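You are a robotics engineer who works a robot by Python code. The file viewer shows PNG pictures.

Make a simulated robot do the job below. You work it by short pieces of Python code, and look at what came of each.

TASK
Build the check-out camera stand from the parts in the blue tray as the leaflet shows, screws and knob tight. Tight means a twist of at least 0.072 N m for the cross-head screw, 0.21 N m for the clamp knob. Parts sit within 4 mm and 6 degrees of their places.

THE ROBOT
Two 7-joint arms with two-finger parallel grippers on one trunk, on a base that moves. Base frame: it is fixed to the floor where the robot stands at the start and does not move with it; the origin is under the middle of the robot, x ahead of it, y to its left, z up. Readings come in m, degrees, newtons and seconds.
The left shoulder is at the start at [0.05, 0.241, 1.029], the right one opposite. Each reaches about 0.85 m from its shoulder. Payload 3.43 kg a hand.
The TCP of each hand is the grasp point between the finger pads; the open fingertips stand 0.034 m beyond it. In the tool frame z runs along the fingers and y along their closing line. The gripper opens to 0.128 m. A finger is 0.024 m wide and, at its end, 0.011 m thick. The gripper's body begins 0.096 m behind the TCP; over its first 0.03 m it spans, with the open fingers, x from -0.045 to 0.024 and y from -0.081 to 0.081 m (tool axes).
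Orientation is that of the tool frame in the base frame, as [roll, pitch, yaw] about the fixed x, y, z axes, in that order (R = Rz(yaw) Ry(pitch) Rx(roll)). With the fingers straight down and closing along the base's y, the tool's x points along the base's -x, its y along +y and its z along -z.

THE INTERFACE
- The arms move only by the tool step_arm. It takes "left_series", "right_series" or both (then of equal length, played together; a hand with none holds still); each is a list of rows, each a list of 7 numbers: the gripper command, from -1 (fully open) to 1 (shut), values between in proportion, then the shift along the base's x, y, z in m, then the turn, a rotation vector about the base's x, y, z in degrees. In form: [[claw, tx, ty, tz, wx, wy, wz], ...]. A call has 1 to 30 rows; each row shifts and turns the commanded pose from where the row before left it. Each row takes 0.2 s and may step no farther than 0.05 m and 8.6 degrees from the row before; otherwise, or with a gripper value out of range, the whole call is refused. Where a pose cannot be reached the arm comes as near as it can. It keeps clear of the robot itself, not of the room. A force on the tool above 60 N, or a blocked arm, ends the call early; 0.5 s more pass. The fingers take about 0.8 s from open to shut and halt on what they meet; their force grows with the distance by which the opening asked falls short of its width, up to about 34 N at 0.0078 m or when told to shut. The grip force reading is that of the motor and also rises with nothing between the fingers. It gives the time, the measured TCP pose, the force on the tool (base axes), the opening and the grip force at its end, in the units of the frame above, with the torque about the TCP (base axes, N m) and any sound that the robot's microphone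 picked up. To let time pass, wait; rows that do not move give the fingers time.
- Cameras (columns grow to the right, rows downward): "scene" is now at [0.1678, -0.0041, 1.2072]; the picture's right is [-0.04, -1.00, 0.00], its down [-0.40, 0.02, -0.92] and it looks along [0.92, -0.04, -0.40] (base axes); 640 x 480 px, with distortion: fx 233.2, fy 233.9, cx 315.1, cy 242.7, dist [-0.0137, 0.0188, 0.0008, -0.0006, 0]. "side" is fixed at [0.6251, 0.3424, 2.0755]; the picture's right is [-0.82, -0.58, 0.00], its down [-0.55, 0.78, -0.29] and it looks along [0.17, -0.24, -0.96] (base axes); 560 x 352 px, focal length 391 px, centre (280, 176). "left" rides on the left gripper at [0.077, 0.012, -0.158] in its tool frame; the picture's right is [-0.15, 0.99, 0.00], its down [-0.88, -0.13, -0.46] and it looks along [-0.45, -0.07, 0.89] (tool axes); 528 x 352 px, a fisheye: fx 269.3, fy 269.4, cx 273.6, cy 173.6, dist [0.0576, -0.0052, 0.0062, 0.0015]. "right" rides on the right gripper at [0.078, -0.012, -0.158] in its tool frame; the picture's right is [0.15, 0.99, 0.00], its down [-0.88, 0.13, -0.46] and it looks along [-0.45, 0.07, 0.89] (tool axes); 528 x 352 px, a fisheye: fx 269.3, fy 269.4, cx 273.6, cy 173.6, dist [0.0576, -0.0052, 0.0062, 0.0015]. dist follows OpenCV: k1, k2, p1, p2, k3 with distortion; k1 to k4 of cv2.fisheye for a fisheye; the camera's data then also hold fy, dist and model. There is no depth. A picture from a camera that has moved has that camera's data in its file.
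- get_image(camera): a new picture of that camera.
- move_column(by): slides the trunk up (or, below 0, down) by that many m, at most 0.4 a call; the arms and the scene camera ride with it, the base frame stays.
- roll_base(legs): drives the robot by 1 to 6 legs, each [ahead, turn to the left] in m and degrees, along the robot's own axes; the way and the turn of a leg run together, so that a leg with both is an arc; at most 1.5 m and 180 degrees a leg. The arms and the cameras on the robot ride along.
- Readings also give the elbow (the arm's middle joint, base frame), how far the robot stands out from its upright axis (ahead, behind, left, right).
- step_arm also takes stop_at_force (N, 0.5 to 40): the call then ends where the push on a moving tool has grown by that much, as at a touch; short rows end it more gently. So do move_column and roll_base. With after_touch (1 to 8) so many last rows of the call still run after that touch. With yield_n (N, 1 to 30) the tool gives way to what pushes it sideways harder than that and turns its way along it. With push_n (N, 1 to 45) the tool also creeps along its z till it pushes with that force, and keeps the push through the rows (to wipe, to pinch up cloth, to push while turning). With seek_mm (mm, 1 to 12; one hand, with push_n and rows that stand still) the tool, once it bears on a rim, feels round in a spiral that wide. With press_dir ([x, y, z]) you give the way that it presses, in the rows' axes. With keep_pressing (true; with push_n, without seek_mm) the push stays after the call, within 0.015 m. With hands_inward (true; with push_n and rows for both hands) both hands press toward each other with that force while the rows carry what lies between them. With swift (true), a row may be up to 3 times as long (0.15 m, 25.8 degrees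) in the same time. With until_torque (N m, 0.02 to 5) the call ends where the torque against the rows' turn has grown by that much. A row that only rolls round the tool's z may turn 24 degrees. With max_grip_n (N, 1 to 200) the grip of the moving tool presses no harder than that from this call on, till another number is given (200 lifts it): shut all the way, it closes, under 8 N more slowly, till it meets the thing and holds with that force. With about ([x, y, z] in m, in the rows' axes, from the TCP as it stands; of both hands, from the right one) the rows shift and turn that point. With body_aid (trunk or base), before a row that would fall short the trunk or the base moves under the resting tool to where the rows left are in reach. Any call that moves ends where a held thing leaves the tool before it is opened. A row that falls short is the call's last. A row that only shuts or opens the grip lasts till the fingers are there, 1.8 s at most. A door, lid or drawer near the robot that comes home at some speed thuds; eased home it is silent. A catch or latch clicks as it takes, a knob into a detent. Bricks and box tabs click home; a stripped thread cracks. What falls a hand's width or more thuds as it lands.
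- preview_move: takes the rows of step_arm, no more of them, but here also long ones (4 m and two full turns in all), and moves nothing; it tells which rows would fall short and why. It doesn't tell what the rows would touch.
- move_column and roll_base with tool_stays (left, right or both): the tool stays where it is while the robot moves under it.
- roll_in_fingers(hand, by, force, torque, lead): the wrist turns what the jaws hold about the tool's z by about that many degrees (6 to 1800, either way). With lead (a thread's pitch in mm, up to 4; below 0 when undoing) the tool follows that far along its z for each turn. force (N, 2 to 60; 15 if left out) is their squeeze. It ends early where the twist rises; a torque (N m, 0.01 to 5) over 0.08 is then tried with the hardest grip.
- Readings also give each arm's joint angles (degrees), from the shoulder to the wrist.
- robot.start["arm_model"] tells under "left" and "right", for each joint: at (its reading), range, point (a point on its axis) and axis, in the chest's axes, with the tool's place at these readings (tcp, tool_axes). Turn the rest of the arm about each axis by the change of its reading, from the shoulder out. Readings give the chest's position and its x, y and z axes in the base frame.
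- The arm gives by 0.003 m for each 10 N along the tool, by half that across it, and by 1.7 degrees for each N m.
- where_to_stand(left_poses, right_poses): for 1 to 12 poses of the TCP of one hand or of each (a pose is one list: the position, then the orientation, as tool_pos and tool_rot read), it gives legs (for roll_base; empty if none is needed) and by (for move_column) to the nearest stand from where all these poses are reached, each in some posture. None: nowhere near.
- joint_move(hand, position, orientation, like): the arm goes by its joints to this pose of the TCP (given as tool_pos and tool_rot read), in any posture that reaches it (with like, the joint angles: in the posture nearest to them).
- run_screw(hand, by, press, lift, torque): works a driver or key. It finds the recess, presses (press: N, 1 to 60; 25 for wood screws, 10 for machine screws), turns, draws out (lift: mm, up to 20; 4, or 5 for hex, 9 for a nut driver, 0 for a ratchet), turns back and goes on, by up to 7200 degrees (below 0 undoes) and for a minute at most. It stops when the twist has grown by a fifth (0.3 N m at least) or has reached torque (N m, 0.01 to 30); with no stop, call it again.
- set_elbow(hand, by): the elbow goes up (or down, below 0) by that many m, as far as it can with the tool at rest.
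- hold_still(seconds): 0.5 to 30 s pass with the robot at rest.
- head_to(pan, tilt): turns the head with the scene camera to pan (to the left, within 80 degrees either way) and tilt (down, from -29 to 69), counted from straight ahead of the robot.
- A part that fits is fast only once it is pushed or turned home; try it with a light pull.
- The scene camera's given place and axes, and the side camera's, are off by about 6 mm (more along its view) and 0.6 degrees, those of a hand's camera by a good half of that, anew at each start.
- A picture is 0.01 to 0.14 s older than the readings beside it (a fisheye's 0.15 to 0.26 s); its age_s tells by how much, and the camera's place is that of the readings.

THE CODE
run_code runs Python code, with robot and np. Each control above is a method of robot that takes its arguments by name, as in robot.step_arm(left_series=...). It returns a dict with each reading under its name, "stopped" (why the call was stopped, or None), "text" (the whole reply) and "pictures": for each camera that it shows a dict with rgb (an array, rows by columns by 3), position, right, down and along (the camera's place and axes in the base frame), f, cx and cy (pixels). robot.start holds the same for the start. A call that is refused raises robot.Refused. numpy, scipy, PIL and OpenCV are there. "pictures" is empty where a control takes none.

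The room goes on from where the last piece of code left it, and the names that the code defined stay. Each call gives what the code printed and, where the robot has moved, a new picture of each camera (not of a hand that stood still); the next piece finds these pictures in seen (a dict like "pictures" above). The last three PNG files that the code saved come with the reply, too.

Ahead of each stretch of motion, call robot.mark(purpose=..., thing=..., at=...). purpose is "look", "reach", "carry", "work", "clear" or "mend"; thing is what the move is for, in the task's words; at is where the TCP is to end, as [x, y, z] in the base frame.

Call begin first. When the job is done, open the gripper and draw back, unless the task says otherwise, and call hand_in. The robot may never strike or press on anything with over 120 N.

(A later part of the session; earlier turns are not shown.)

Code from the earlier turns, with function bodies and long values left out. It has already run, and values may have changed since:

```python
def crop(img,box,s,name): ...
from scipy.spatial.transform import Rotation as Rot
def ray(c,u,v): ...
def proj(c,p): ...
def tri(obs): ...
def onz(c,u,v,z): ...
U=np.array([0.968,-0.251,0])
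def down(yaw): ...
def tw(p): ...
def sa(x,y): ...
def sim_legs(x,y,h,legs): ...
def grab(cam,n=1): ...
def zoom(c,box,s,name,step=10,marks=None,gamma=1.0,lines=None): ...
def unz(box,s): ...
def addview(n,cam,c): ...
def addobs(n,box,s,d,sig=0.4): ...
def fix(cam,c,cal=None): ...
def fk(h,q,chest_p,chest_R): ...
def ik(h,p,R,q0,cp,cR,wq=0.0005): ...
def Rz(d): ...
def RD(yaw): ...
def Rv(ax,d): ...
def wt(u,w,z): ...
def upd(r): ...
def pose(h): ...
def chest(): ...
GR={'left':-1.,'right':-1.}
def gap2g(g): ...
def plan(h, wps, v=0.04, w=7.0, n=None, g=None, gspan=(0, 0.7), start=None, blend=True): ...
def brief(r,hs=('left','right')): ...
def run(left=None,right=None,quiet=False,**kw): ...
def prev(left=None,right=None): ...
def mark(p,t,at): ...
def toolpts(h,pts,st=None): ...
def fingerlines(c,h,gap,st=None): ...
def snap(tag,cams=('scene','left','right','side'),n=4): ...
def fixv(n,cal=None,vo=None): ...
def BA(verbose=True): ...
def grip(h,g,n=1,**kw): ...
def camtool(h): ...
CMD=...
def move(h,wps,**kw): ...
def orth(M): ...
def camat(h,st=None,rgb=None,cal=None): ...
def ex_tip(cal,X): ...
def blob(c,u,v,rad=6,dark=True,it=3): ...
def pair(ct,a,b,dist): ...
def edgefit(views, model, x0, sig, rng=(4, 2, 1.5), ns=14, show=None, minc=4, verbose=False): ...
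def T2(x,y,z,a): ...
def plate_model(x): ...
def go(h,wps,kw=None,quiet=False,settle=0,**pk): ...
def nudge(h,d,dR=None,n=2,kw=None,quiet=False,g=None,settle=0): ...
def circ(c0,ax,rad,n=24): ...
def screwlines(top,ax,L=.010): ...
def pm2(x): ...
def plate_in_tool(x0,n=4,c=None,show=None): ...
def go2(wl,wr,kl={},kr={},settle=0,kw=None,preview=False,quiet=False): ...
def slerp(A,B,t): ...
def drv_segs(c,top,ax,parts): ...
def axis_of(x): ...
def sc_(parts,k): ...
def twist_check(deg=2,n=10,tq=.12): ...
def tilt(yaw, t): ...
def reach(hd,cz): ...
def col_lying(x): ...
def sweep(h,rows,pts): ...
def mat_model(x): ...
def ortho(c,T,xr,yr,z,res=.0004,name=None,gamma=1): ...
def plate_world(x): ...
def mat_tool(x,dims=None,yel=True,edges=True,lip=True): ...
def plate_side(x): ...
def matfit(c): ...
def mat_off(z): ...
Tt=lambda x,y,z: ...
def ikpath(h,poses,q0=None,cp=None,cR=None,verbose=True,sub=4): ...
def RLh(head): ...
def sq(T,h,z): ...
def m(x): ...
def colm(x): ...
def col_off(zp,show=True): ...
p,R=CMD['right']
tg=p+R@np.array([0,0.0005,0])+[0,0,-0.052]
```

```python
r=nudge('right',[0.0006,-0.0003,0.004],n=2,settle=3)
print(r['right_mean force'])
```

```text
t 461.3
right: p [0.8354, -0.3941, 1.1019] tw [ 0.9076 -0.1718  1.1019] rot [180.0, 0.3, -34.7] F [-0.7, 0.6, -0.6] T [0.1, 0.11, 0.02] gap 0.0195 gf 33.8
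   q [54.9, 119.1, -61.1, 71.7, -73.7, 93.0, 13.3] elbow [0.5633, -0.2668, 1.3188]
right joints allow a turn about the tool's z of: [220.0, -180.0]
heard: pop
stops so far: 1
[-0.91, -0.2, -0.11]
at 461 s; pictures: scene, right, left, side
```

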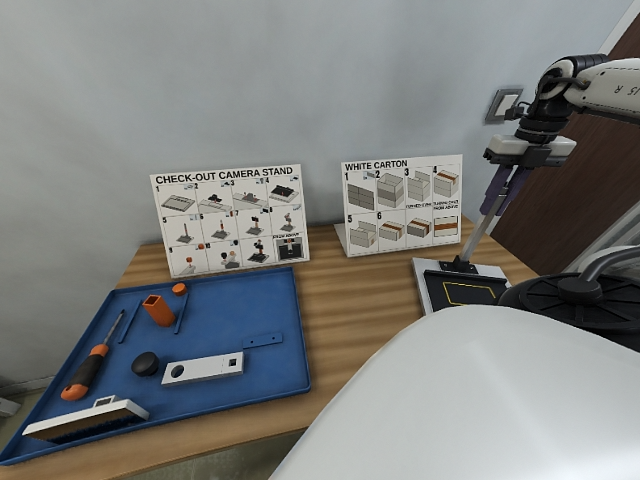

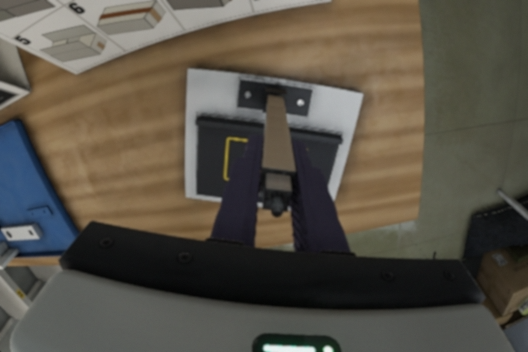

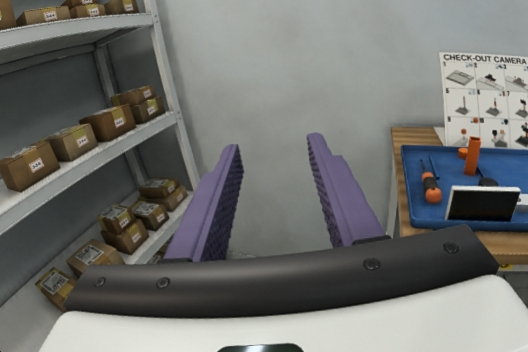

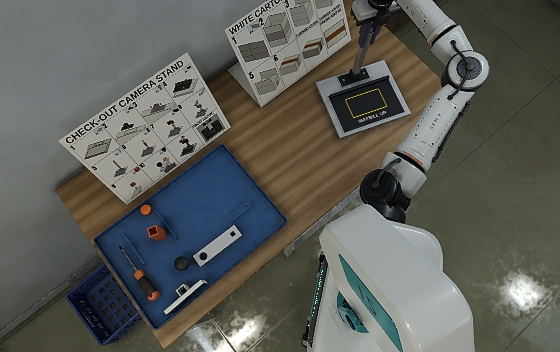

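```python
p,R=CMD['right'];print(p)
mark('mend','column',[p[0],p[1],1.092])
r=go('right',[(p+[0,0,0.029],R)],n=4,settle=2)
c=col_off(pose('right')[0][2]-0.868+0.001)
```

```text
[ 0.8358 -0.3938  1.0987]
t 462.6
right: p [0.8358, -0.3944, 1.1291] tw [ 0.908  -0.172   1.1291] rot [180.0, 0.0, -34.8] F [-0.4, 0.6, -0.1] T [0.02, 0.02, 0.01] gap 0.0195 gf 34.3
   q [52.6, 119.5, -55.6, 69.8, -73.8, 96.6, 12.8] elbow [0.5687, -0.2641, 1.3243]
right joints allow a turn about the tool's z of: [220.0, -180.0]
stops so far: 1
plate [ 0.0019 -0.001   0.2607 -0.0555] screws mid [ 0.0012 -0.0007  0.2546] sep 0.0759362485472138 yaw 0.03126602965615024 col [ 0.0022 -0.0003  0.0003]
at 463 s; pictures: scene, right, left, side, a.png
```

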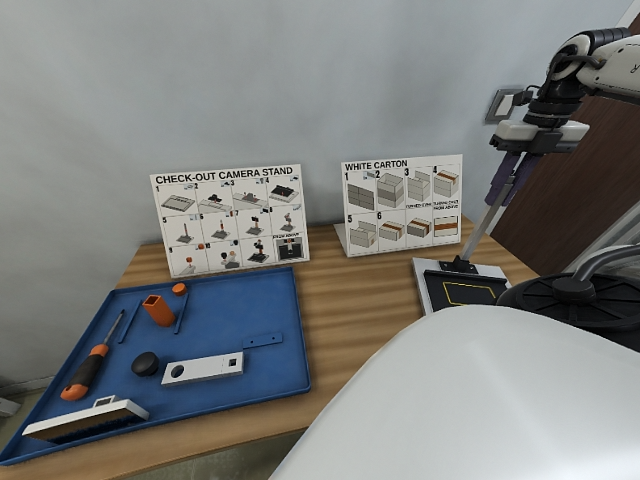

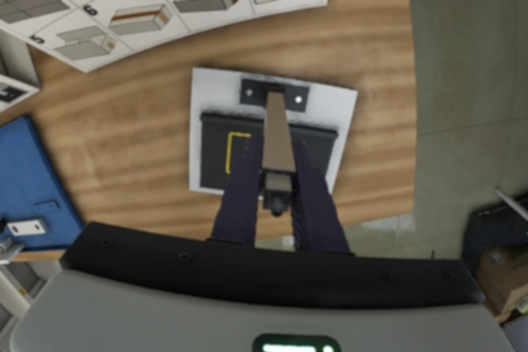

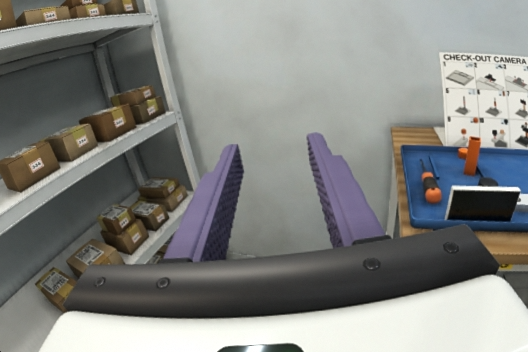

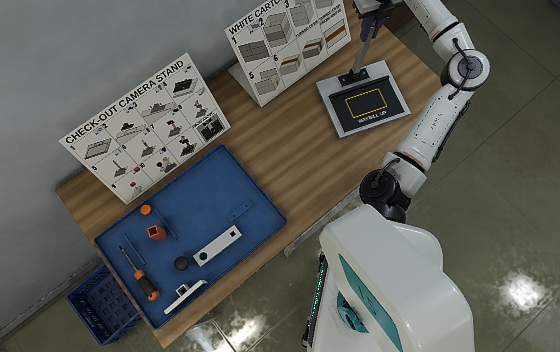

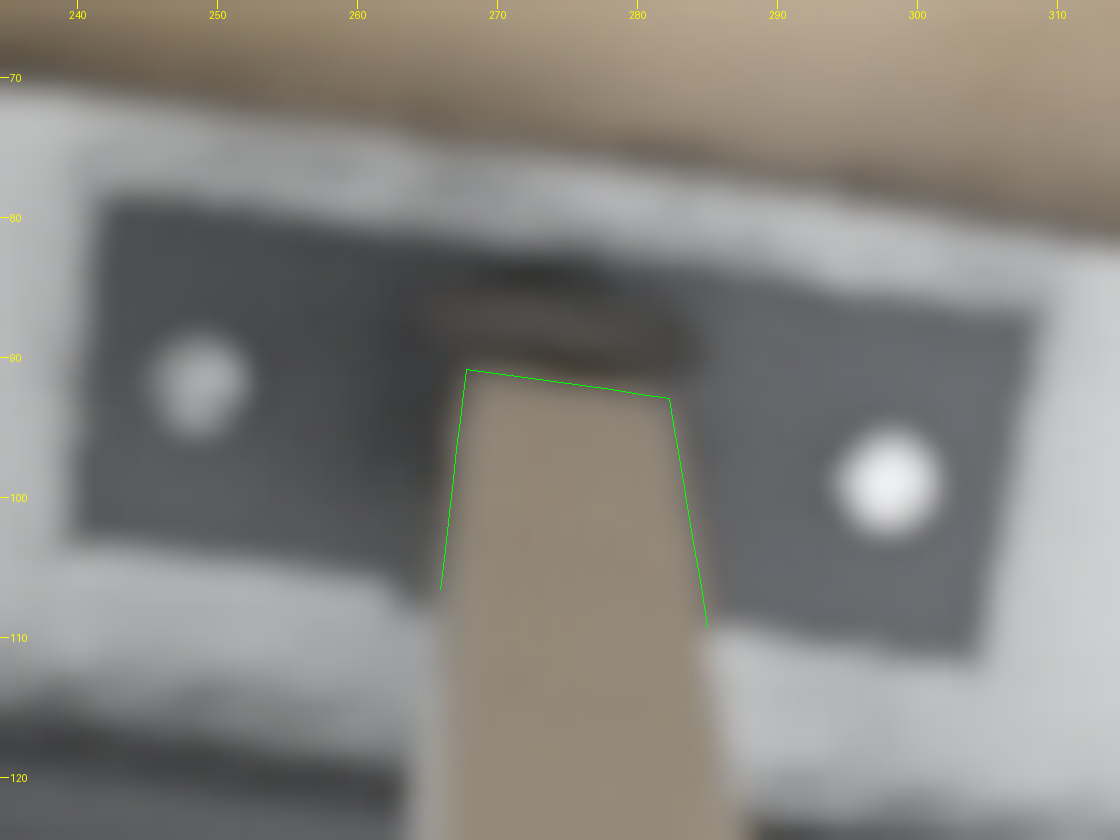

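```python
p,R=CMD['right'];d=R@np.array([-0.0008,-0.0003,0])
r=go('right',[(p+d+[0,0,-.002],R),(np.array([p[0],p[1],1.089])+d,R)],n=10,kw=dict(stop_at_force=8))
if pose('right')[0][2]<1.098:
    r=run(right=[[1,0,0,0,0,0,0]]*5,push_n=25)
print(CMD['right'][0])
```

```text
t 465.1
right: p [0.8365, -0.3925, 1.0918] tw [ 0.9082 -0.17    1.0918] rot [179.9, 0.2, -34.8] F [-0.7, -0.9, 1.7] T [-0.02, 0.1, 0.03] gap 0.0195 gf 33.9
   q [54.9, 119.4, -62.9, 72.7, -73.1, 91.1, 13.6] elbow [0.5645, -0.2673, 1.3165]
right joints allow a turn about the tool's z of: [220.0, -180.0]
heard: snap
stops so far: 1
t 466.3
right: p [0.8361, -0.3924, 1.0917] tw [ 0.9078 -0.17    1.0917] rot [180.0, -0.1, -34.8] F [1.3, -2.0, 23.9] T [0.11, 0.33, 0.03] gap 0.0195 gf 34.0
   q [55.0, 119.3, -63.3, 72.3, -73.0, 90.5, 13.3] elbow [0.5645, -0.2673, 1.3165]
right joints allow a turn about the tool's z of: [220.0, -180.0]
stops so far: 1
[ 0.8353 -0.3931  1.089 ]
at 466 s; pictures: scene, right, left, side
```

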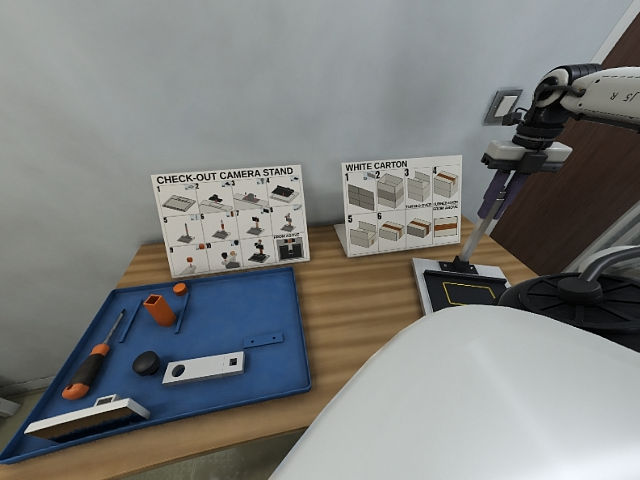

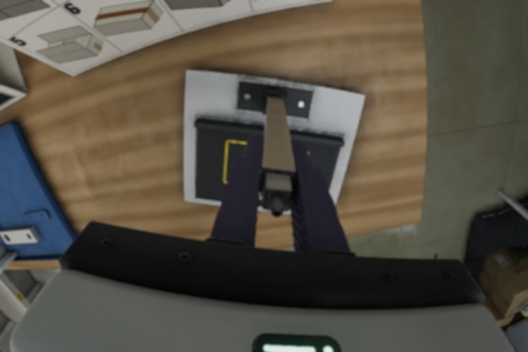

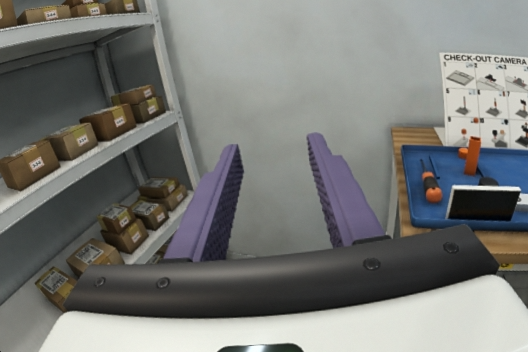

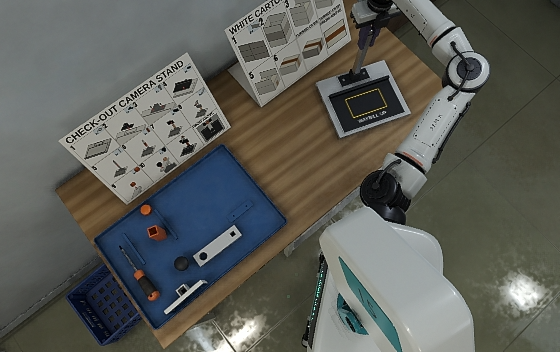

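```python
mark('work','column',pose('right')[0])
r=run(right=[[1,0,0,0,0,0,0]]*3)
print(r['text'][-400:])
```

```text
t 467.0
right: p [0.8361, -0.3924, 1.0917] tw [ 0.9078 -0.17    1.0917] rot [180.0, -0.1, -34.8] F [0.0, -1.5, 24.1] T [0.09, 0.27, 0.07] gap 0.0195 gf 33.7
   q [55.0, 119.3, -63.3, 72.4, -73.0, 90.5, 13.3] elbow [0.5645, -0.2673, 1.3165]
right joints allow a turn about the tool's z of: [220.0, -180.0]
stops so far: 1
 [0.5645, -0.2673, 1.3165]
right joints allow a turn about the tool's z of: [220.0, -180.0]
trunk travel left (down, up): [-0.404, -0.003]
robot x, y, heading: [0.4284, 0.2363, 21.4]
stands out: [0.464, 0.28, 0.588, 0.817]
chest position: [0.4261, 0.2403, 1.2314]
chest axes: [[0.9307, 0.3657, 0.0006], [-0.3657, 0.9307, -0.0026], [-0.0015, 0.0022, 1.0]]
head pan, tilt: [-47.0, 39.9]
stops so far: 1
at 467 s; pictures: scene, left, side
```

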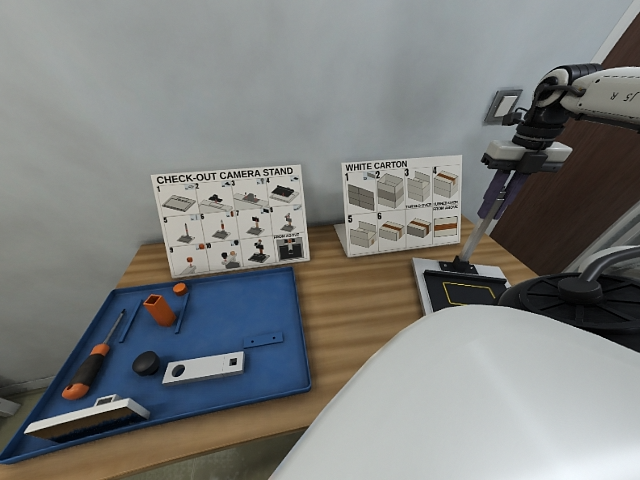

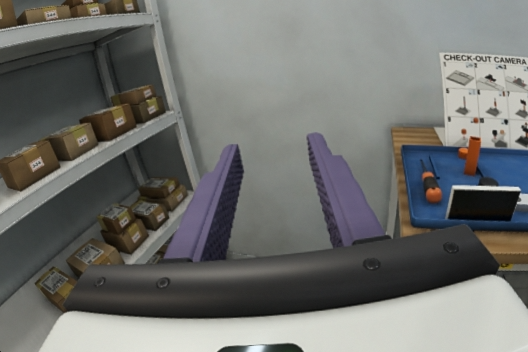

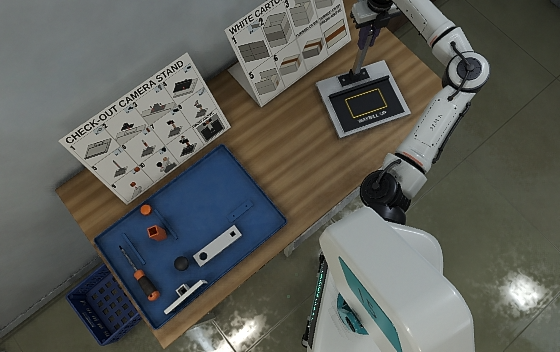

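```python
F=24.;tot=0
for i in range(7):
    dz=min(0.006,max(0.0007,(F+3)*0.00028))
    r=run(right=[[1,0,0,dz/2,0,0,0]]*2+[[1,0,0,0,0,0,0]]*2,quiet=True);tot+=dz
    F=r['right_mean force'][2];print(round(tot,4),r['right_tool_pos'],r['right_mean force'],[l for l in r['text'].split('\n') if 'heard' in l])
    if F<-2.0 or r['right_tool_pos'][2]>1.096: break
```

```text
0.006 [0.8364, -0.3923, 1.0917] [-1.68, -2.79, 13.93] []
0.0107 [0.8364, -0.3924, 1.0917] [-0.71, -1.98, 3.7] []
0.0126 [0.8367, -0.3925, 1.0917] [-2.85, -1.58, -0.21] []
0.0134 [0.8366, -0.3925, 1.0917] [-2.01, -2.11, 0.24] []
0.0143 [0.8366, -0.3927, 1.0917] [-1.78, -0.32, -0.11] []
0.0151 [0.8366, -0.3928, 1.0917] [-2.07, 1.31, 0.11] []
0.016 [0.8365, -0.3928, 1.0917] [-1.25, 1.6, 0.01] []
at 473 s; pictures: scene, left, side
```

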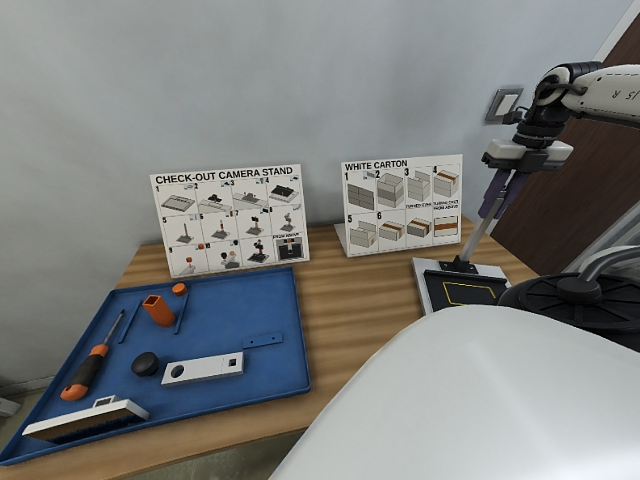

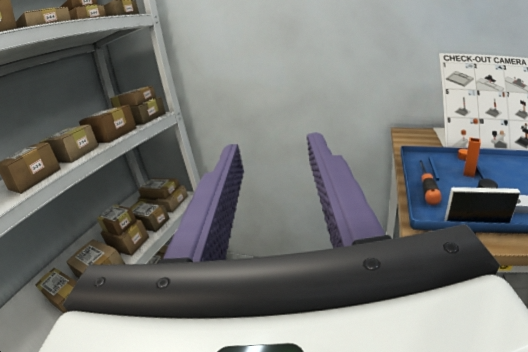

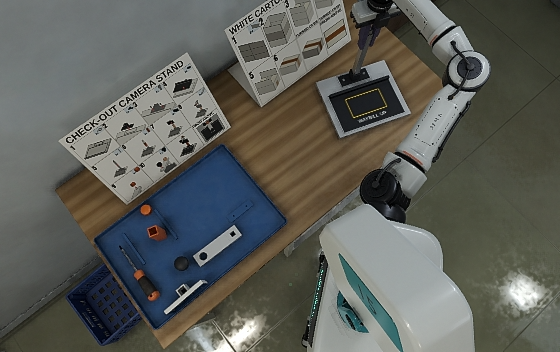

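```python
r=run(right=[[1,0,0,0.0004,0,0,0]]*6+[[1,0,0,0,0,0,0]]*2,stop_at_force=2.5)
print(r.get('right_mean force'))
```

```text
t 474.5
right: p [0.8365, -0.3933, 1.093] tw [ 0.9085 -0.1708  1.093 ] rot [179.9, -0.1, -34.7] F [-1.1, 0.0, 0.4] T [-0.16, 0.08, 0.02] gap 0.0195 gf 34.4
   q [54.3, 119.6, -62.5, 72.9, -72.9, 90.9, 13.7] elbow [0.5645, -0.2659, 1.3181]
right joints allow a turn about the tool's z of: [220.0, -180.0]
heard: pop
stops so far: 1
stopped in row 4 (right hand): the force on the tool changed by as much as was asked; the commanded pose now lies on the row's line, as far along as the tool got
None
at 475 s; pictures: scene, left, side
```

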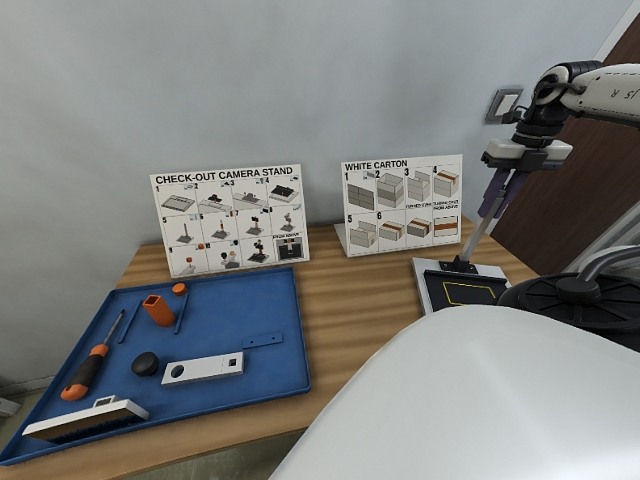

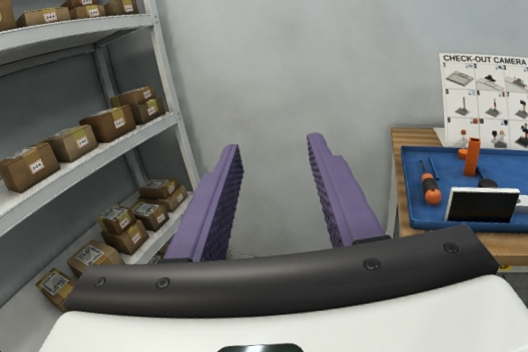

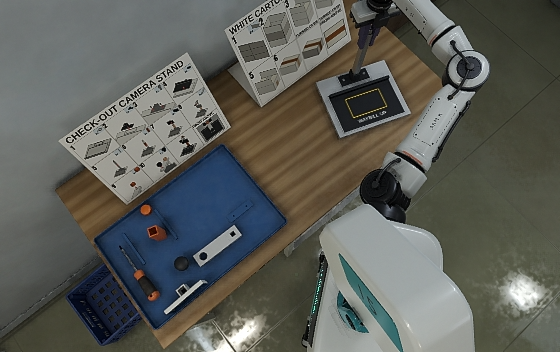

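```python
p=pose('right')[0];R=CMD['right'][1];CMD['right']=(p,R)
mark('mend','column',[p[0],p[1],1.092])
r=go('right',[(p+[0,0,0.035],R)],n=4,settle=2)
c=col_off(pose('right')[0][2]-0.868+0.001)
```

```text
t 475.8
right: p [0.8361, -0.3909, 1.1306] tw [ 0.9075 -0.1685  1.1306] rot [-179.9, 0.1, -34.7] F [0.4, 0.5, 0.1] T [0.03, -0.02, -0.02] gap 0.0195 gf 34.3
   q [51.3, 120.0, -55.4, 70.2, -72.7, 96.0, 12.9] elbow [0.5687, -0.2632, 1.3295]
right joints allow a turn about the tool's z of: [220.0, -180.0]
stops so far: 1
plate [ 0.0035  0.0009  0.2611 -0.0498] screws mid [0.0023 0.0011 0.2561] sep 0.0764525429458846 yaw -0.13406696046532332 col [ 0.0012 -0.0004  0.0002]
at 476 s; pictures: scene, right, side, a.png
```

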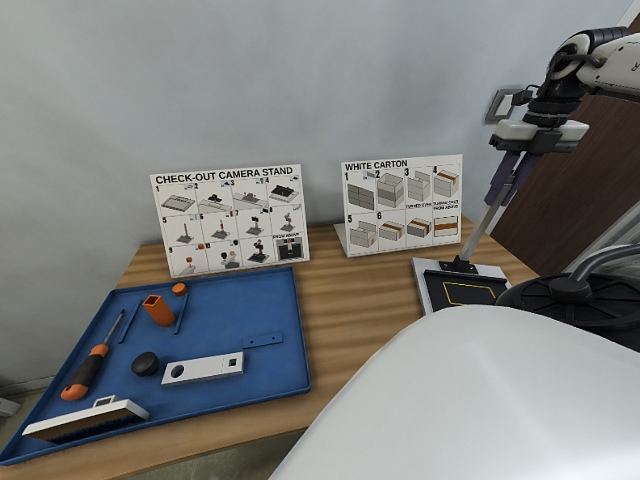

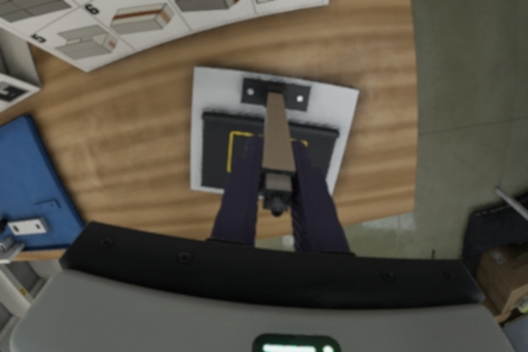

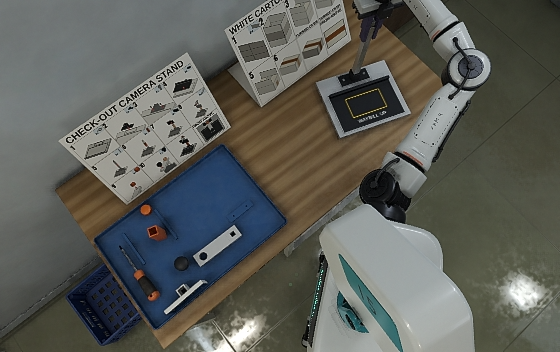

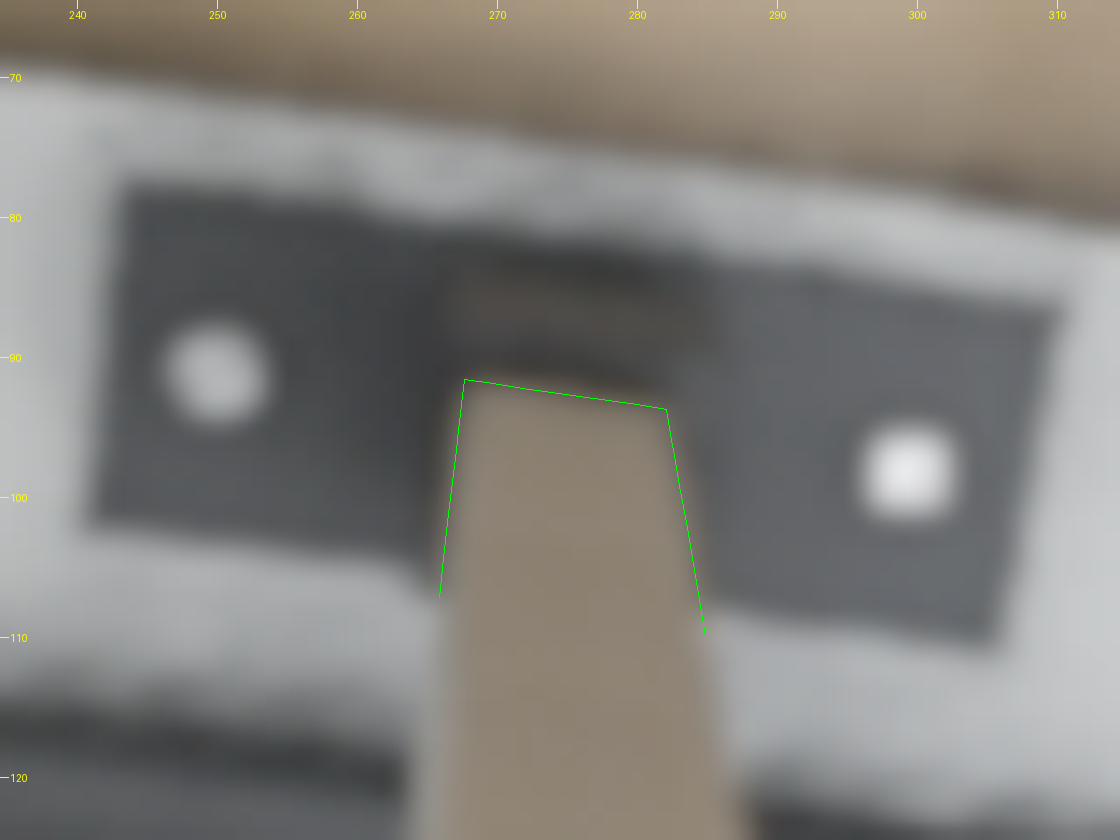

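```python
p,R=CMD['right'];d=R@np.array([0.0011,0.0014,0])
r=go('right',[(p+d+[0,0,-.001],R),(np.array([p[0],p[1],1.080])+d,R)],n=11,kw=dict(stop_at_force=15))
print(CMD['right'][0])
c=grab('right',8);CSEAT=(c,pose('right'))
zoom(c,(190,50,370,230),6,'/tmp/a.png',gamma=0.6)
```

```text
t 478.8
right: p [0.8363, -0.3933, 1.092] tw [ 0.9083 -0.1708  1.092 ] rot [-179.9, 0.2, -34.7] F [-2.9, 1.4, 0.0] T [-0.03, -0.01, -0.03] gap 0.0195 gf 33.7
   q [53.4, 119.7, -62.7, 72.4, -71.9, 90.3, 13.1] elbow [0.5638, -0.2672, 1.3226]
right joints allow a turn about the tool's z of: [220.0, -180.0]
heard: snap
stops so far: 1
stopped in row 11 (right hand): the force on the tool changed by as much as was asked; the commanded pose now lies on the row's line, as far along as the tool got
[ 0.8366 -0.3946  1.092 ]
at 479 s; pictures: scene, right, left, side, a.png
```

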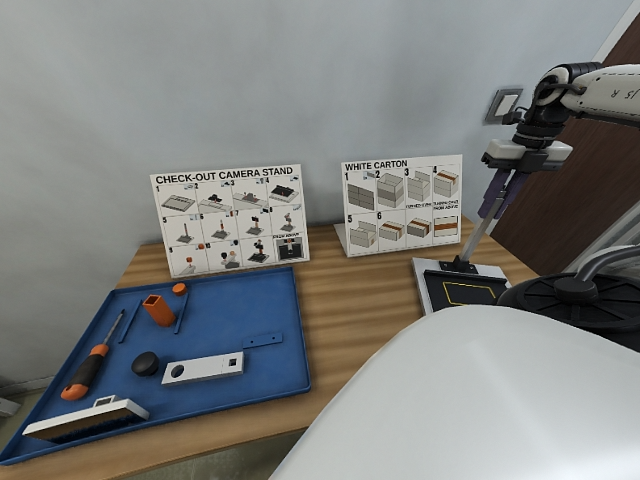

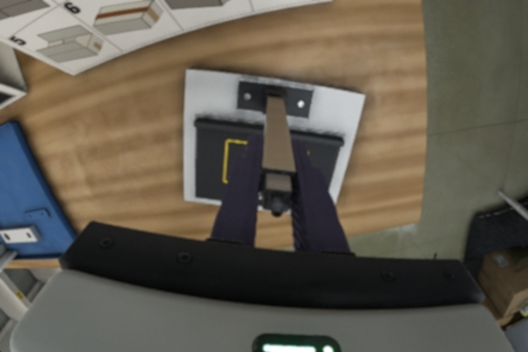

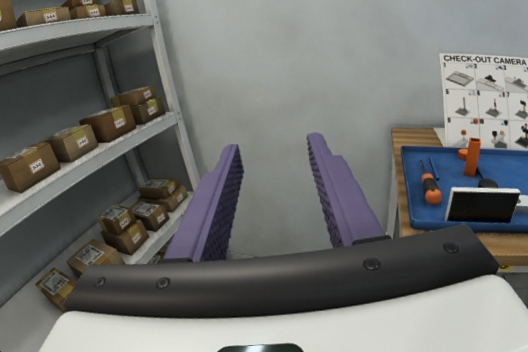

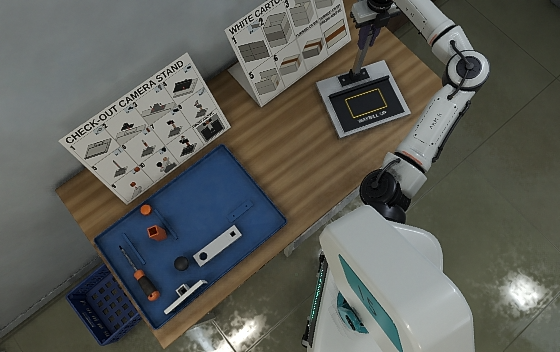

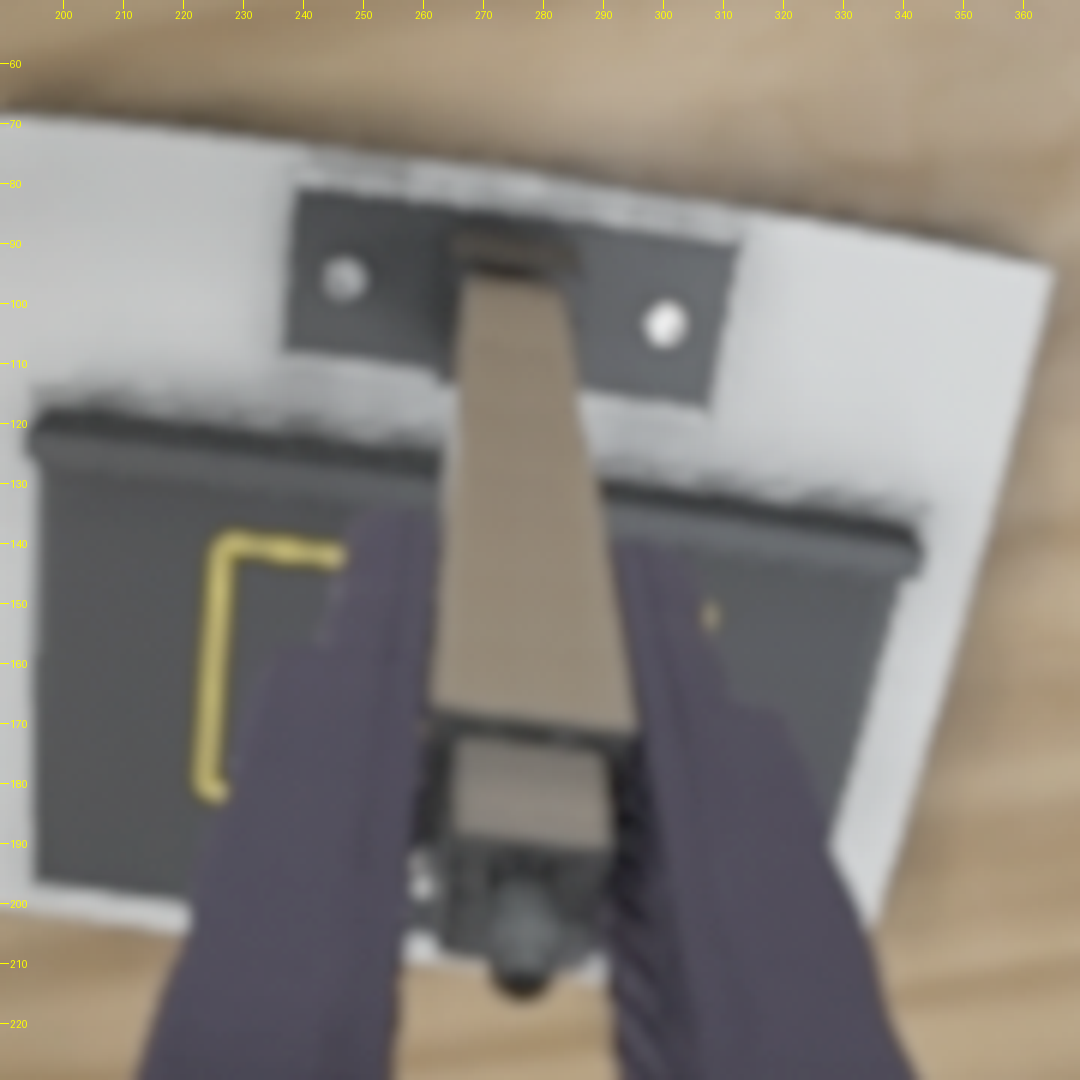

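```python
CA=np.array([0.8372,-0.3939,0.])   # column axis
SL=wt(0.893,0.657,0.856);print(SL)
tS=50;RS=tilt(57.5,tS);RSp=tilt(-34.6,tS)
gS=SL+[0,0,0.048]-0.008*RS[:,2]
p,R=CMD['right']
w1=[(p+R@np.array([-0.07,0,-0.015]),R),(np.array([0.88,-0.05,1.08]),tilt(5,25)),(gS-0.09*RS[:,2],RS)]
q=ikpath('right',[('a',)+w1[0],('b',)+w1[1],('pre',)+w1[2],('grasp',gS,RS),('lift',gS+[0,0,.10],RS),('mid',np.array([0.97,0.0,1.15]),tilt(10,tS)),('top',CA+[0,0,1.20]-0.008*RSp[:,2],RSp),('seat',CA+[0,0,.954]-0.008*RSp[:,2],RSp)])
GR['right']=gap2g(.06)
prev(right=move('right',w1,n=26));GR['right']=1
```

```text
[1.0293 0.4118 0.856 ]
a [ 58. 133. -67.  90. -69.  89.  18.] err 0.0000 0.0 margin 14 (J2) elbow tw [ 0.54 -0.12  1.34]
b [ 62. 116. -54. 140. -92.  70.  47.] err 0.0000 0.0 margin 4 (J4) elbow tw [ 0.62 -0.12  1.3 ]
pre [  57.   47.  -70.  109. -135.   47.   31.] err 0.0000 0.0 margin 29 (J5) elbow tw [0.82 0.11 1.11]
grasp [  56.   33.  -73.   89. -137.   40.   26.] err 0.0000 0.0 margin 27 (J5) elbow tw [0.81 0.18 1.09]
lift [  66.   36.  -70.   96. -129.   51.   26.] err 0.0000 0.0 margin 35 (J5) elbow tw [0.83 0.18 1.13]
mid [  71.  105.  -56.  139. -114.   64.   55.] err 0.0000 0.0 margin 5 (J4) elbow tw [ 0.66 -0.11  1.26]
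top [ 82. 147. -66. 114. -99.  60.  30.] err 0.0000 0.0 margin 0 (J2) elbow tw [ 0.44 -0.12  1.27]
seat [  97.  147. -113.  115. -142.   34.   51.] err 0.0000 0.0 margin 0 (J2) elbow tw [ 0.45 -0.12  1.19]
26 rows: every row is in reach
at 479 s; pictures: scene, side
```

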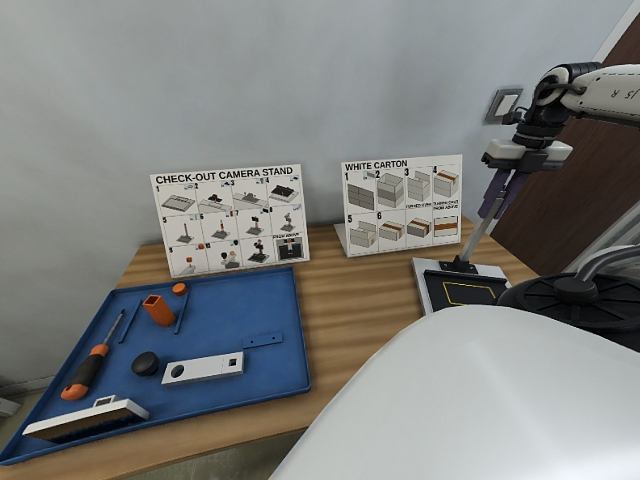

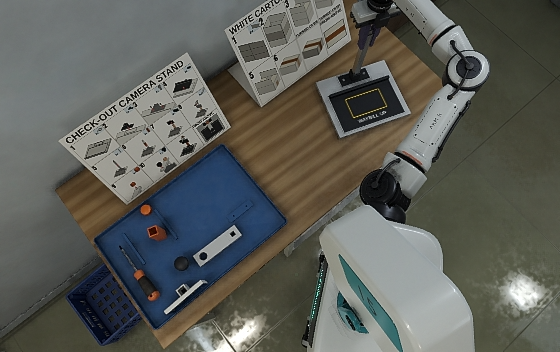

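```python
def longrows(h,wps,g=1,start=None):
    pl,Rl=start or CMD[h];rows=[]
    for p,R in wps:
        rows.append([g,*map(float,np.array(p)-pl),*map(float,np.degrees(Rot.from_matrix(R@Rl.T).as_rotvec()))]);pl,Rl=np.array(p),R
    return rows
def pv(h,wps,g=1): print(robot.preview_move(**{h+'_series':longrows(h,wps,g)})['text'])
p,R=CMD['right']
w1=[(p+R@np.array([-0.06,0,-0.015]),R),(np.array([0.90,-0.15,1.10]),tilt(30,25)),(gS-0.09*RS[:,2],RS)]
for yawp,mid in[(-34.6,[(np.array([0.96,-0.10,1.19]),tilt(45,tS))]),(-124.6,[(np.array([1.0,0.1,1.19]),tilt(0,30)),(np.array([0.95,-0.15,1.2]),tilt(-80,40))])]:
    Rp=tilt(yawp,tS)
    W=w1+[(gS,RS),(gS+[0,0,.10],RS)]+mid+[(CA+[0,0,z]-0.008*Rp[:,2],Rp) for z in(1.20,1.14,1.08,1.02,.954)]+[(CA+[0,0,.954]-0.08*Rp[:,2],Rp)]
    print('yaw',yawp);pv('right',W)
    ikpath('right',[(str(i),)+w for i,w in enumerate(W)])
```

```text
yaw -34.6
right hand would fall short: row 10, 11, 12 (row 10: joint 1, 2 at its end (1 is at the shoulder); short by 0.063 m and 0.0 degrees; another posture of the arm reaches the last pose; with body_aid the robot looks for a place from which the rows are in reach)
Traceback (most recent call last):
  File "code125", line 14, in <module>
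    ikpath('right',[(str(i),)+w for i,w in enumerate(W)])
    ~~~~~~^^^^^^^^^^^^^^^^^^^^^^^^^^^^^^^^^^^^^^^^^^^^^^^
  File "code103", line 12, in ikpath
    if verbose: print(nm,q.round(),'err %.4f %.1f margin %.0f (J%d)'%(e,er,mg.min(),mg.argmin()+1),'elbow tw',tw(pts[3]).round(2))
                                                                                                              ~~^^^^^^^^
  File "code4", line 2, in tw
    def tw(p): p=np.array(p);return np.array([p@U,p@W,p[2]])
                                                  ~^~
ValueError: setting an array element with a sequence. The requested array has an inhomogeneous shape after 3 dimensions. The detected shape was (12, 2, 3) + inhomogeneous part.
at 479 s; pictures: scene, side
```

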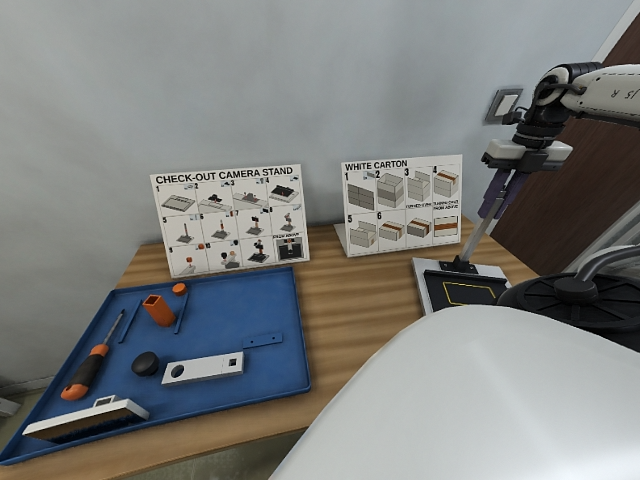

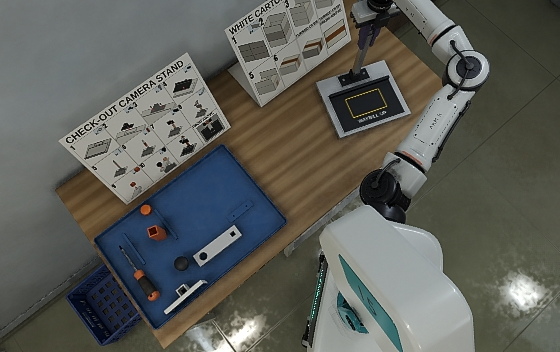

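```python
W=np.array([-U[1],U[0],0.]);print(U,W,tw([0.8701,0.2054,0]))
import types
used=set()
for k,v in list(globals().items()):
    if isinstance(v,types.FunctionType):
        def names(co):
            s=set(co.co_names)
            for cc in co.co_consts:
                if isinstance(cc,types.CodeType): s|=names(cc)
            return s
        used|={n for n in names(v.__code__) if n in globals() and not callable(globals()[n]) and not isinstance(globals()[n],types.ModuleType)}
print(sorted(used))
for yawp,mid in[(-34.6,[(np.array([0.96,-0.10,1.19]),tilt(45,tS))]),(-124.6,[(np.array([1.0,0.1,1.19]),tilt(0,30)),(np.array([0.95,-0.15,1.2]),tilt(-80,40))])]:
    Rp=tilt(yawp,tS)
    WP=w1+[(gS,RS),(gS+[0,0,.10],RS)]+mid+[(CA+[0,0,z]-0.008*Rp[:,2],Rp) for z in(1.20,1.14,1.08,1.02,.954)]+[(CA+[0,0,.954]-0.08*Rp[:,2],Rp)]
    print('yaw',yawp);pv('right',WP)
    ikpath('right',[(str(i),)+w for i,w in enumerate(WP)])
```

```text
[ 0.968 -0.251  0.   ] [0.251 0.968 0.   ] [0.7907 0.4172 0.    ]
['AM', 'CAL', 'CMD', 'DT', 'EXTRA', 'GR', 'MT', 'OBS', 'P0', 'PT', 'PTS', 'ST', 'U', 'VIEWS', 'VOFF', 'W', 'ZPRI', 'ZT', 'ct', 'keys', 'robot', 'x']
yaw -34.6
right hand would fall short: row 10, 11, 12 (row 10: joint 1, 2 at its end (1 is at the shoulder); short by 0.063 m and 0.0 degrees; another posture of the arm reaches the last pose; with body_aid the robot looks for a place from which the rows are in reach)
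0 [ 58. 131. -66.  88. -70.  89.  17.] err 0.0000 0.0 margin 16 (J2) elbow tw [ 0.55 -0.12  1.34]
1 [ 74. 123. -66. 117. -72.  71. -13.] err 0.0000 0.0 margin 24 (J2) elbow tw [ 0.58 -0.13  1.28]
2 [  62.   48.  -76.  109. -136.   44.   34.] err 0.0000 0.0 margin 28 (J5) elbow tw [0.82 0.11 1.13]
3 [  60.   34.  -79.   89. -137.   37.   30.] err 0.0000 0.0 margin 27 (J5) elbow tw [0.82 0.18 1.1 ]
4 [  70.   37.  -76.   96. -128.   48.   29.] err 0.0000 0.0 margin 36 (J5) elbow tw [0.83 0.18 1.15]
5 [ 89. 116. -69. 108. -58.  66. -32.] err 0.0000 0.0 margin 31 (J2) elbow tw [ 0.61 -0.13  1.24]
6 [ 81. 147. -66. 114. -98.  60.  31.] err 0.0000 0.0 margin 0 (J2) elbow tw [ 0.44 -0.12  1.28]
7 [  92.  147.  -77.  118. -109.   59.   32.] err 0.0000 0.0 margin 0 (J2) elbow tw [ 0.44 -0.13  1.23]
8 [ 170.  147.  -89.  119. -147.  102.   -8.] err 0.0011 0.4 margin 0 (J1) elbow tw [ 0.61 -0.    0.99]
9 [  51.  142.  -99.  118. -164.   18.  105.] err 0.0000 0.0 margin 0 (J5) elbow tw [ 0.51 -0.1   1.38]
10 [  73.  138. -113.  115. -164.   24.   91.] err 0.0000 0.0 margin 0 (J5) elbow tw [ 0.49 -0.13  1.29]
11 [  59.  147. -105.  126. -164.   23.   99.] err 0.0071 2.1 margin 0 (J2) elbow tw [ 0.47 -0.11  1.36]
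yaw -124.6
right hand would fall short: row 7, 8, 9, 10, 11, 12, 13 (row 7: joint 3, 6 at its end (1 is at the shoulder); short by 0.028 m and 8.0 degrees; another posture of the arm reaches the last pose; with body_aid the robot looks for a place from which the rows are in reach)
0 [ 58. 131. -66.  88. -70.  89.  17.] err 0.0000 0.0 margin 16 (J2) elbow tw [ 0.55 -0.12  1.34]
1 [ 74. 123. -66. 117. -72.  71. -13.] err 0.0000 0.0 margin 24 (J2) elbow tw [ 0.58 -0.13  1.28]
2 [  62.   48.  -76.  109. -136.   44.   34.] err 0.0000 0.0 margin 28 (J5) elbow tw [0.82 0.11 1.13]
3 [  60.   34.  -79.   89. -137.   37.   30.] err 0.0000 0.0 margin 27 (J5) elbow tw [0.82 0.18 1.1 ]
4 [  70.   37.  -76.   96. -128.   48.   29.] err 0.0000 0.0 margin 36 (J5) elbow tw [0.83 0.18 1.15]
5 [  94.   61.  -62.  114. -105.  108.   66.] err 0.0000 0.0 margin 7 (J6) elbow tw [0.82 0.05 1.25]
6 [ 159.   67. -147.  104. -100.  115.  118.] err 0.0177 1.8 margin 0 (J6) elbow tw [ 0.75 -0.02  1.35]
7 [ 139.   69. -147.   34. -120.  115.   95.] err 0.0740 9.4 margin 0 (J6) elbow tw [ 0.78 -0.    1.31]
8 [ 140.   78. -147.   52. -123.  115.  108.] err 0.0684 6.9 margin 0 (J6) elbow tw [ 0.76 -0.04  1.28]
9 [ 138.   86. -147.   65. -125.  115.  118.] err 0.0497 5.3 margin 0 (J6) elbow tw [ 0.74 -0.06  1.24]
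10 [  63.   99.  -78.   86. -122.  111.  131.] err 0.0000 0.0 margin 4 (J6) elbow tw [ 0.7  -0.09  1.25]
11 [  59.   95.  -85.   83. -119.  101.  137.] err 0.0000 0.0 margin 14 (J6) elbow tw [ 0.71 -0.08  1.24]
12 [  64.   91.  -78.   85. -121.  114.  136.] err 0.0000 0.0 margin 1 (J6) elbow tw [ 0.73 -0.07  1.23]
at 479 s; pictures: scene, side
```

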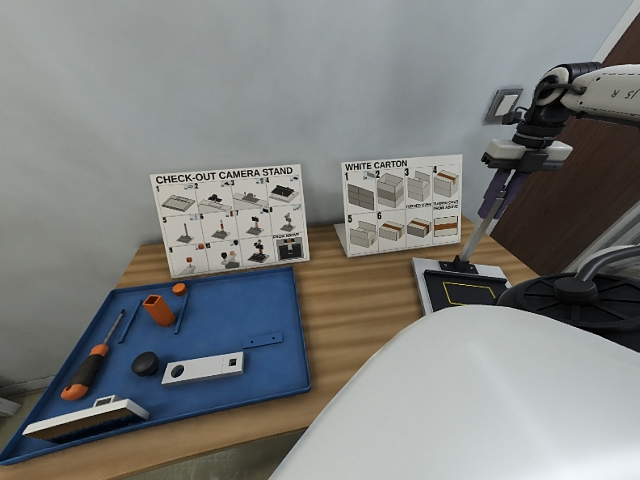

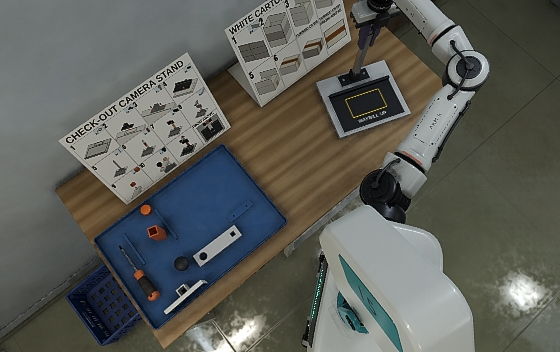

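```python
for tS in(30,35):
    RS=tilt(57.5,tS);Rp=tilt(-34.6,tS)
    gS=SL+[0,0,0.075]-0.012*RS[:,2]
    p,R=CMD['right']
    w1=[(p+R@np.array([-0.06,0,-0.015]),R),(np.array([0.90,-0.15,1.10]),tilt(20,15)),(gS-0.08*RS[:,2],RS)]
    mid=[(np.array([0.96,-0.10,1.2]),tilt(25,tS))]
    WP=w1+[(gS,RS),(gS+[0,0,.06],RS)]+mid+[(CA+[0,0,z]-0.012*Rp[:,2],Rp) for z in(1.23,1.16,1.10,1.04,.981)]+[(CA+[0,0,.981]-0.07*Rp[:,2],Rp)]
    print('tilt',tS,gS);pv('right',WP)
    ikpath('right',[(str(i),)+w for i,w in enumerate(WP)])
c2=grab('scene',6);zoom(c2,(470,20,640,200),7,'/tmp/a.png',gamma=.6)
c3=grab('side',6);zoom(c3,(320,0,440,110),10,'/tmp/b.png',gamma=.6)
```

```text
tilt 30 [1.0261 0.4068 0.9414]
every row is in reach
0 [ 58. 131. -66.  88. -70.  89.  17.] err 0.0000 0.0 margin 16 (J2) elbow tw [ 0.55 -0.12  1.34]
1 [ 63. 118. -55. 115. -75.  79.   3.] err 0.0000 0.0 margin 29 (J4) elbow tw [ 0.61 -0.12  1.3 ]
2 [  71.   31.  -67.   92. -116.   75.   20.] err 0.0000 0.0 margin 40 (J6) elbow tw [0.83 0.21 1.15]
3 [  67.   24.  -70.   79. -120.   66.   16.] err 0.0000 0.0 margin 44 (J5) elbow tw [0.82 0.24 1.13]
4 [  73.   24.  -68.   81. -116.   73.   16.] err 0.0000 0.0 margin 42 (J6) elbow tw [0.83 0.24 1.15]
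5 [ 82. 103. -50. 109. -80.  90.   6.] err 0.0000 0.0 margin 25 (J6) elbow tw [ 0.67 -0.11  1.25]
6 [ 79. 128. -48.  93. -93.  96.  22.] err 0.0000 0.0 margin 19 (J2) elbow tw [ 0.54 -0.14  1.28]
7 [ 86. 132. -63. 100. -95.  86.  24.] err 0.0000 0.0 margin 15 (J2) elbow tw [ 0.52 -0.14  1.25]
8 [ 90. 135. -75. 105. -99.  78.  25.] err 0.0000 0.0 margin 12 (J2) elbow tw [ 0.5  -0.14  1.24]
9 [  93.  137.  -86.  107. -104.   70.   27.] err 0.0000 0.0 margin 10 (J2) elbow tw [ 0.49 -0.14  1.22]
10 [  96.  138.  -97.  106. -109.   62.   29.] err 0.0000 0.0 margin 9 (J2) elbow tw [ 0.49 -0.14  1.21]
11 [  93.  142.  -88.  113. -105.   68.   28.] err 0.0000 0.0 margin 5 (J2) elbow tw [ 0.47 -0.13  1.22]
tilt 35 [1.0256 0.406  0.9408]
every row is in reach
0 [ 58. 131. -66.  88. -70.  89.  17.] err 0.0000 0.0 margin 16 (J2) elbow tw [ 0.55 -0.12  1.34]
1 [ 63. 118. -55. 115. -75.  79.   3.] err 0.0000 0.0 margin 29 (J4) elbow tw [ 0.61 -0.12  1.3 ]
2 [  68.   35.  -67.   98. -119.   69.   22.] err 0.0000 0.0 margin 45 (J5) elbow tw [0.83 0.18 1.14]
3 [  65.   27.  -70.   84. -123.   61.   18.] err 0.0000 0.0 margin 41 (J5) elbow tw [0.82 0.22 1.12]
4 [  70.   28.  -68.   86. -119.   68.   18.] err 0.0000 0.0 margin 45 (J5) elbow tw [0.83 0.23 1.14]
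5 [ 81. 108. -52. 112. -78.  81.   5.] err 0.0000 0.0 margin 32 (J4) elbow tw [ 0.65 -0.12  1.26]
6 [ 79. 133. -51.  98. -91.  87.  23.] err 0.0000 0.0 margin 14 (J2) elbow tw [ 0.51 -0.13  1.28]
7 [ 85. 137. -65. 105. -96.  78.  26.] err 0.0000 0.0 margin 10 (J2) elbow tw [ 0.49 -0.14  1.26]
8 [  89.  139.  -77.  109. -101.   70.   28.] err 0.0000 0.0 margin 8 (J2) elbow tw [ 0.48 -0.13  1.24]
9 [  92.  141.  -88.  111. -107.   62.   30.] err 0.0000 0.0 margin 6 (J2) elbow tw [ 0.48 -0.13  1.23]
10 [  95.  141.  -99.  110. -114.   55.   32.] err 0.0000 0.0 margin 6 (J2) elbow tw [ 0.48 -0.13  1.21]
11 [  92.  147.  -90.  117. -108.   61.   31.] err 0.0000 0.0 margin 0 (J2) elbow tw [ 0.44 -0.13  1.22]
at 479 s; pictures: scene, side, a.png, b.png
```

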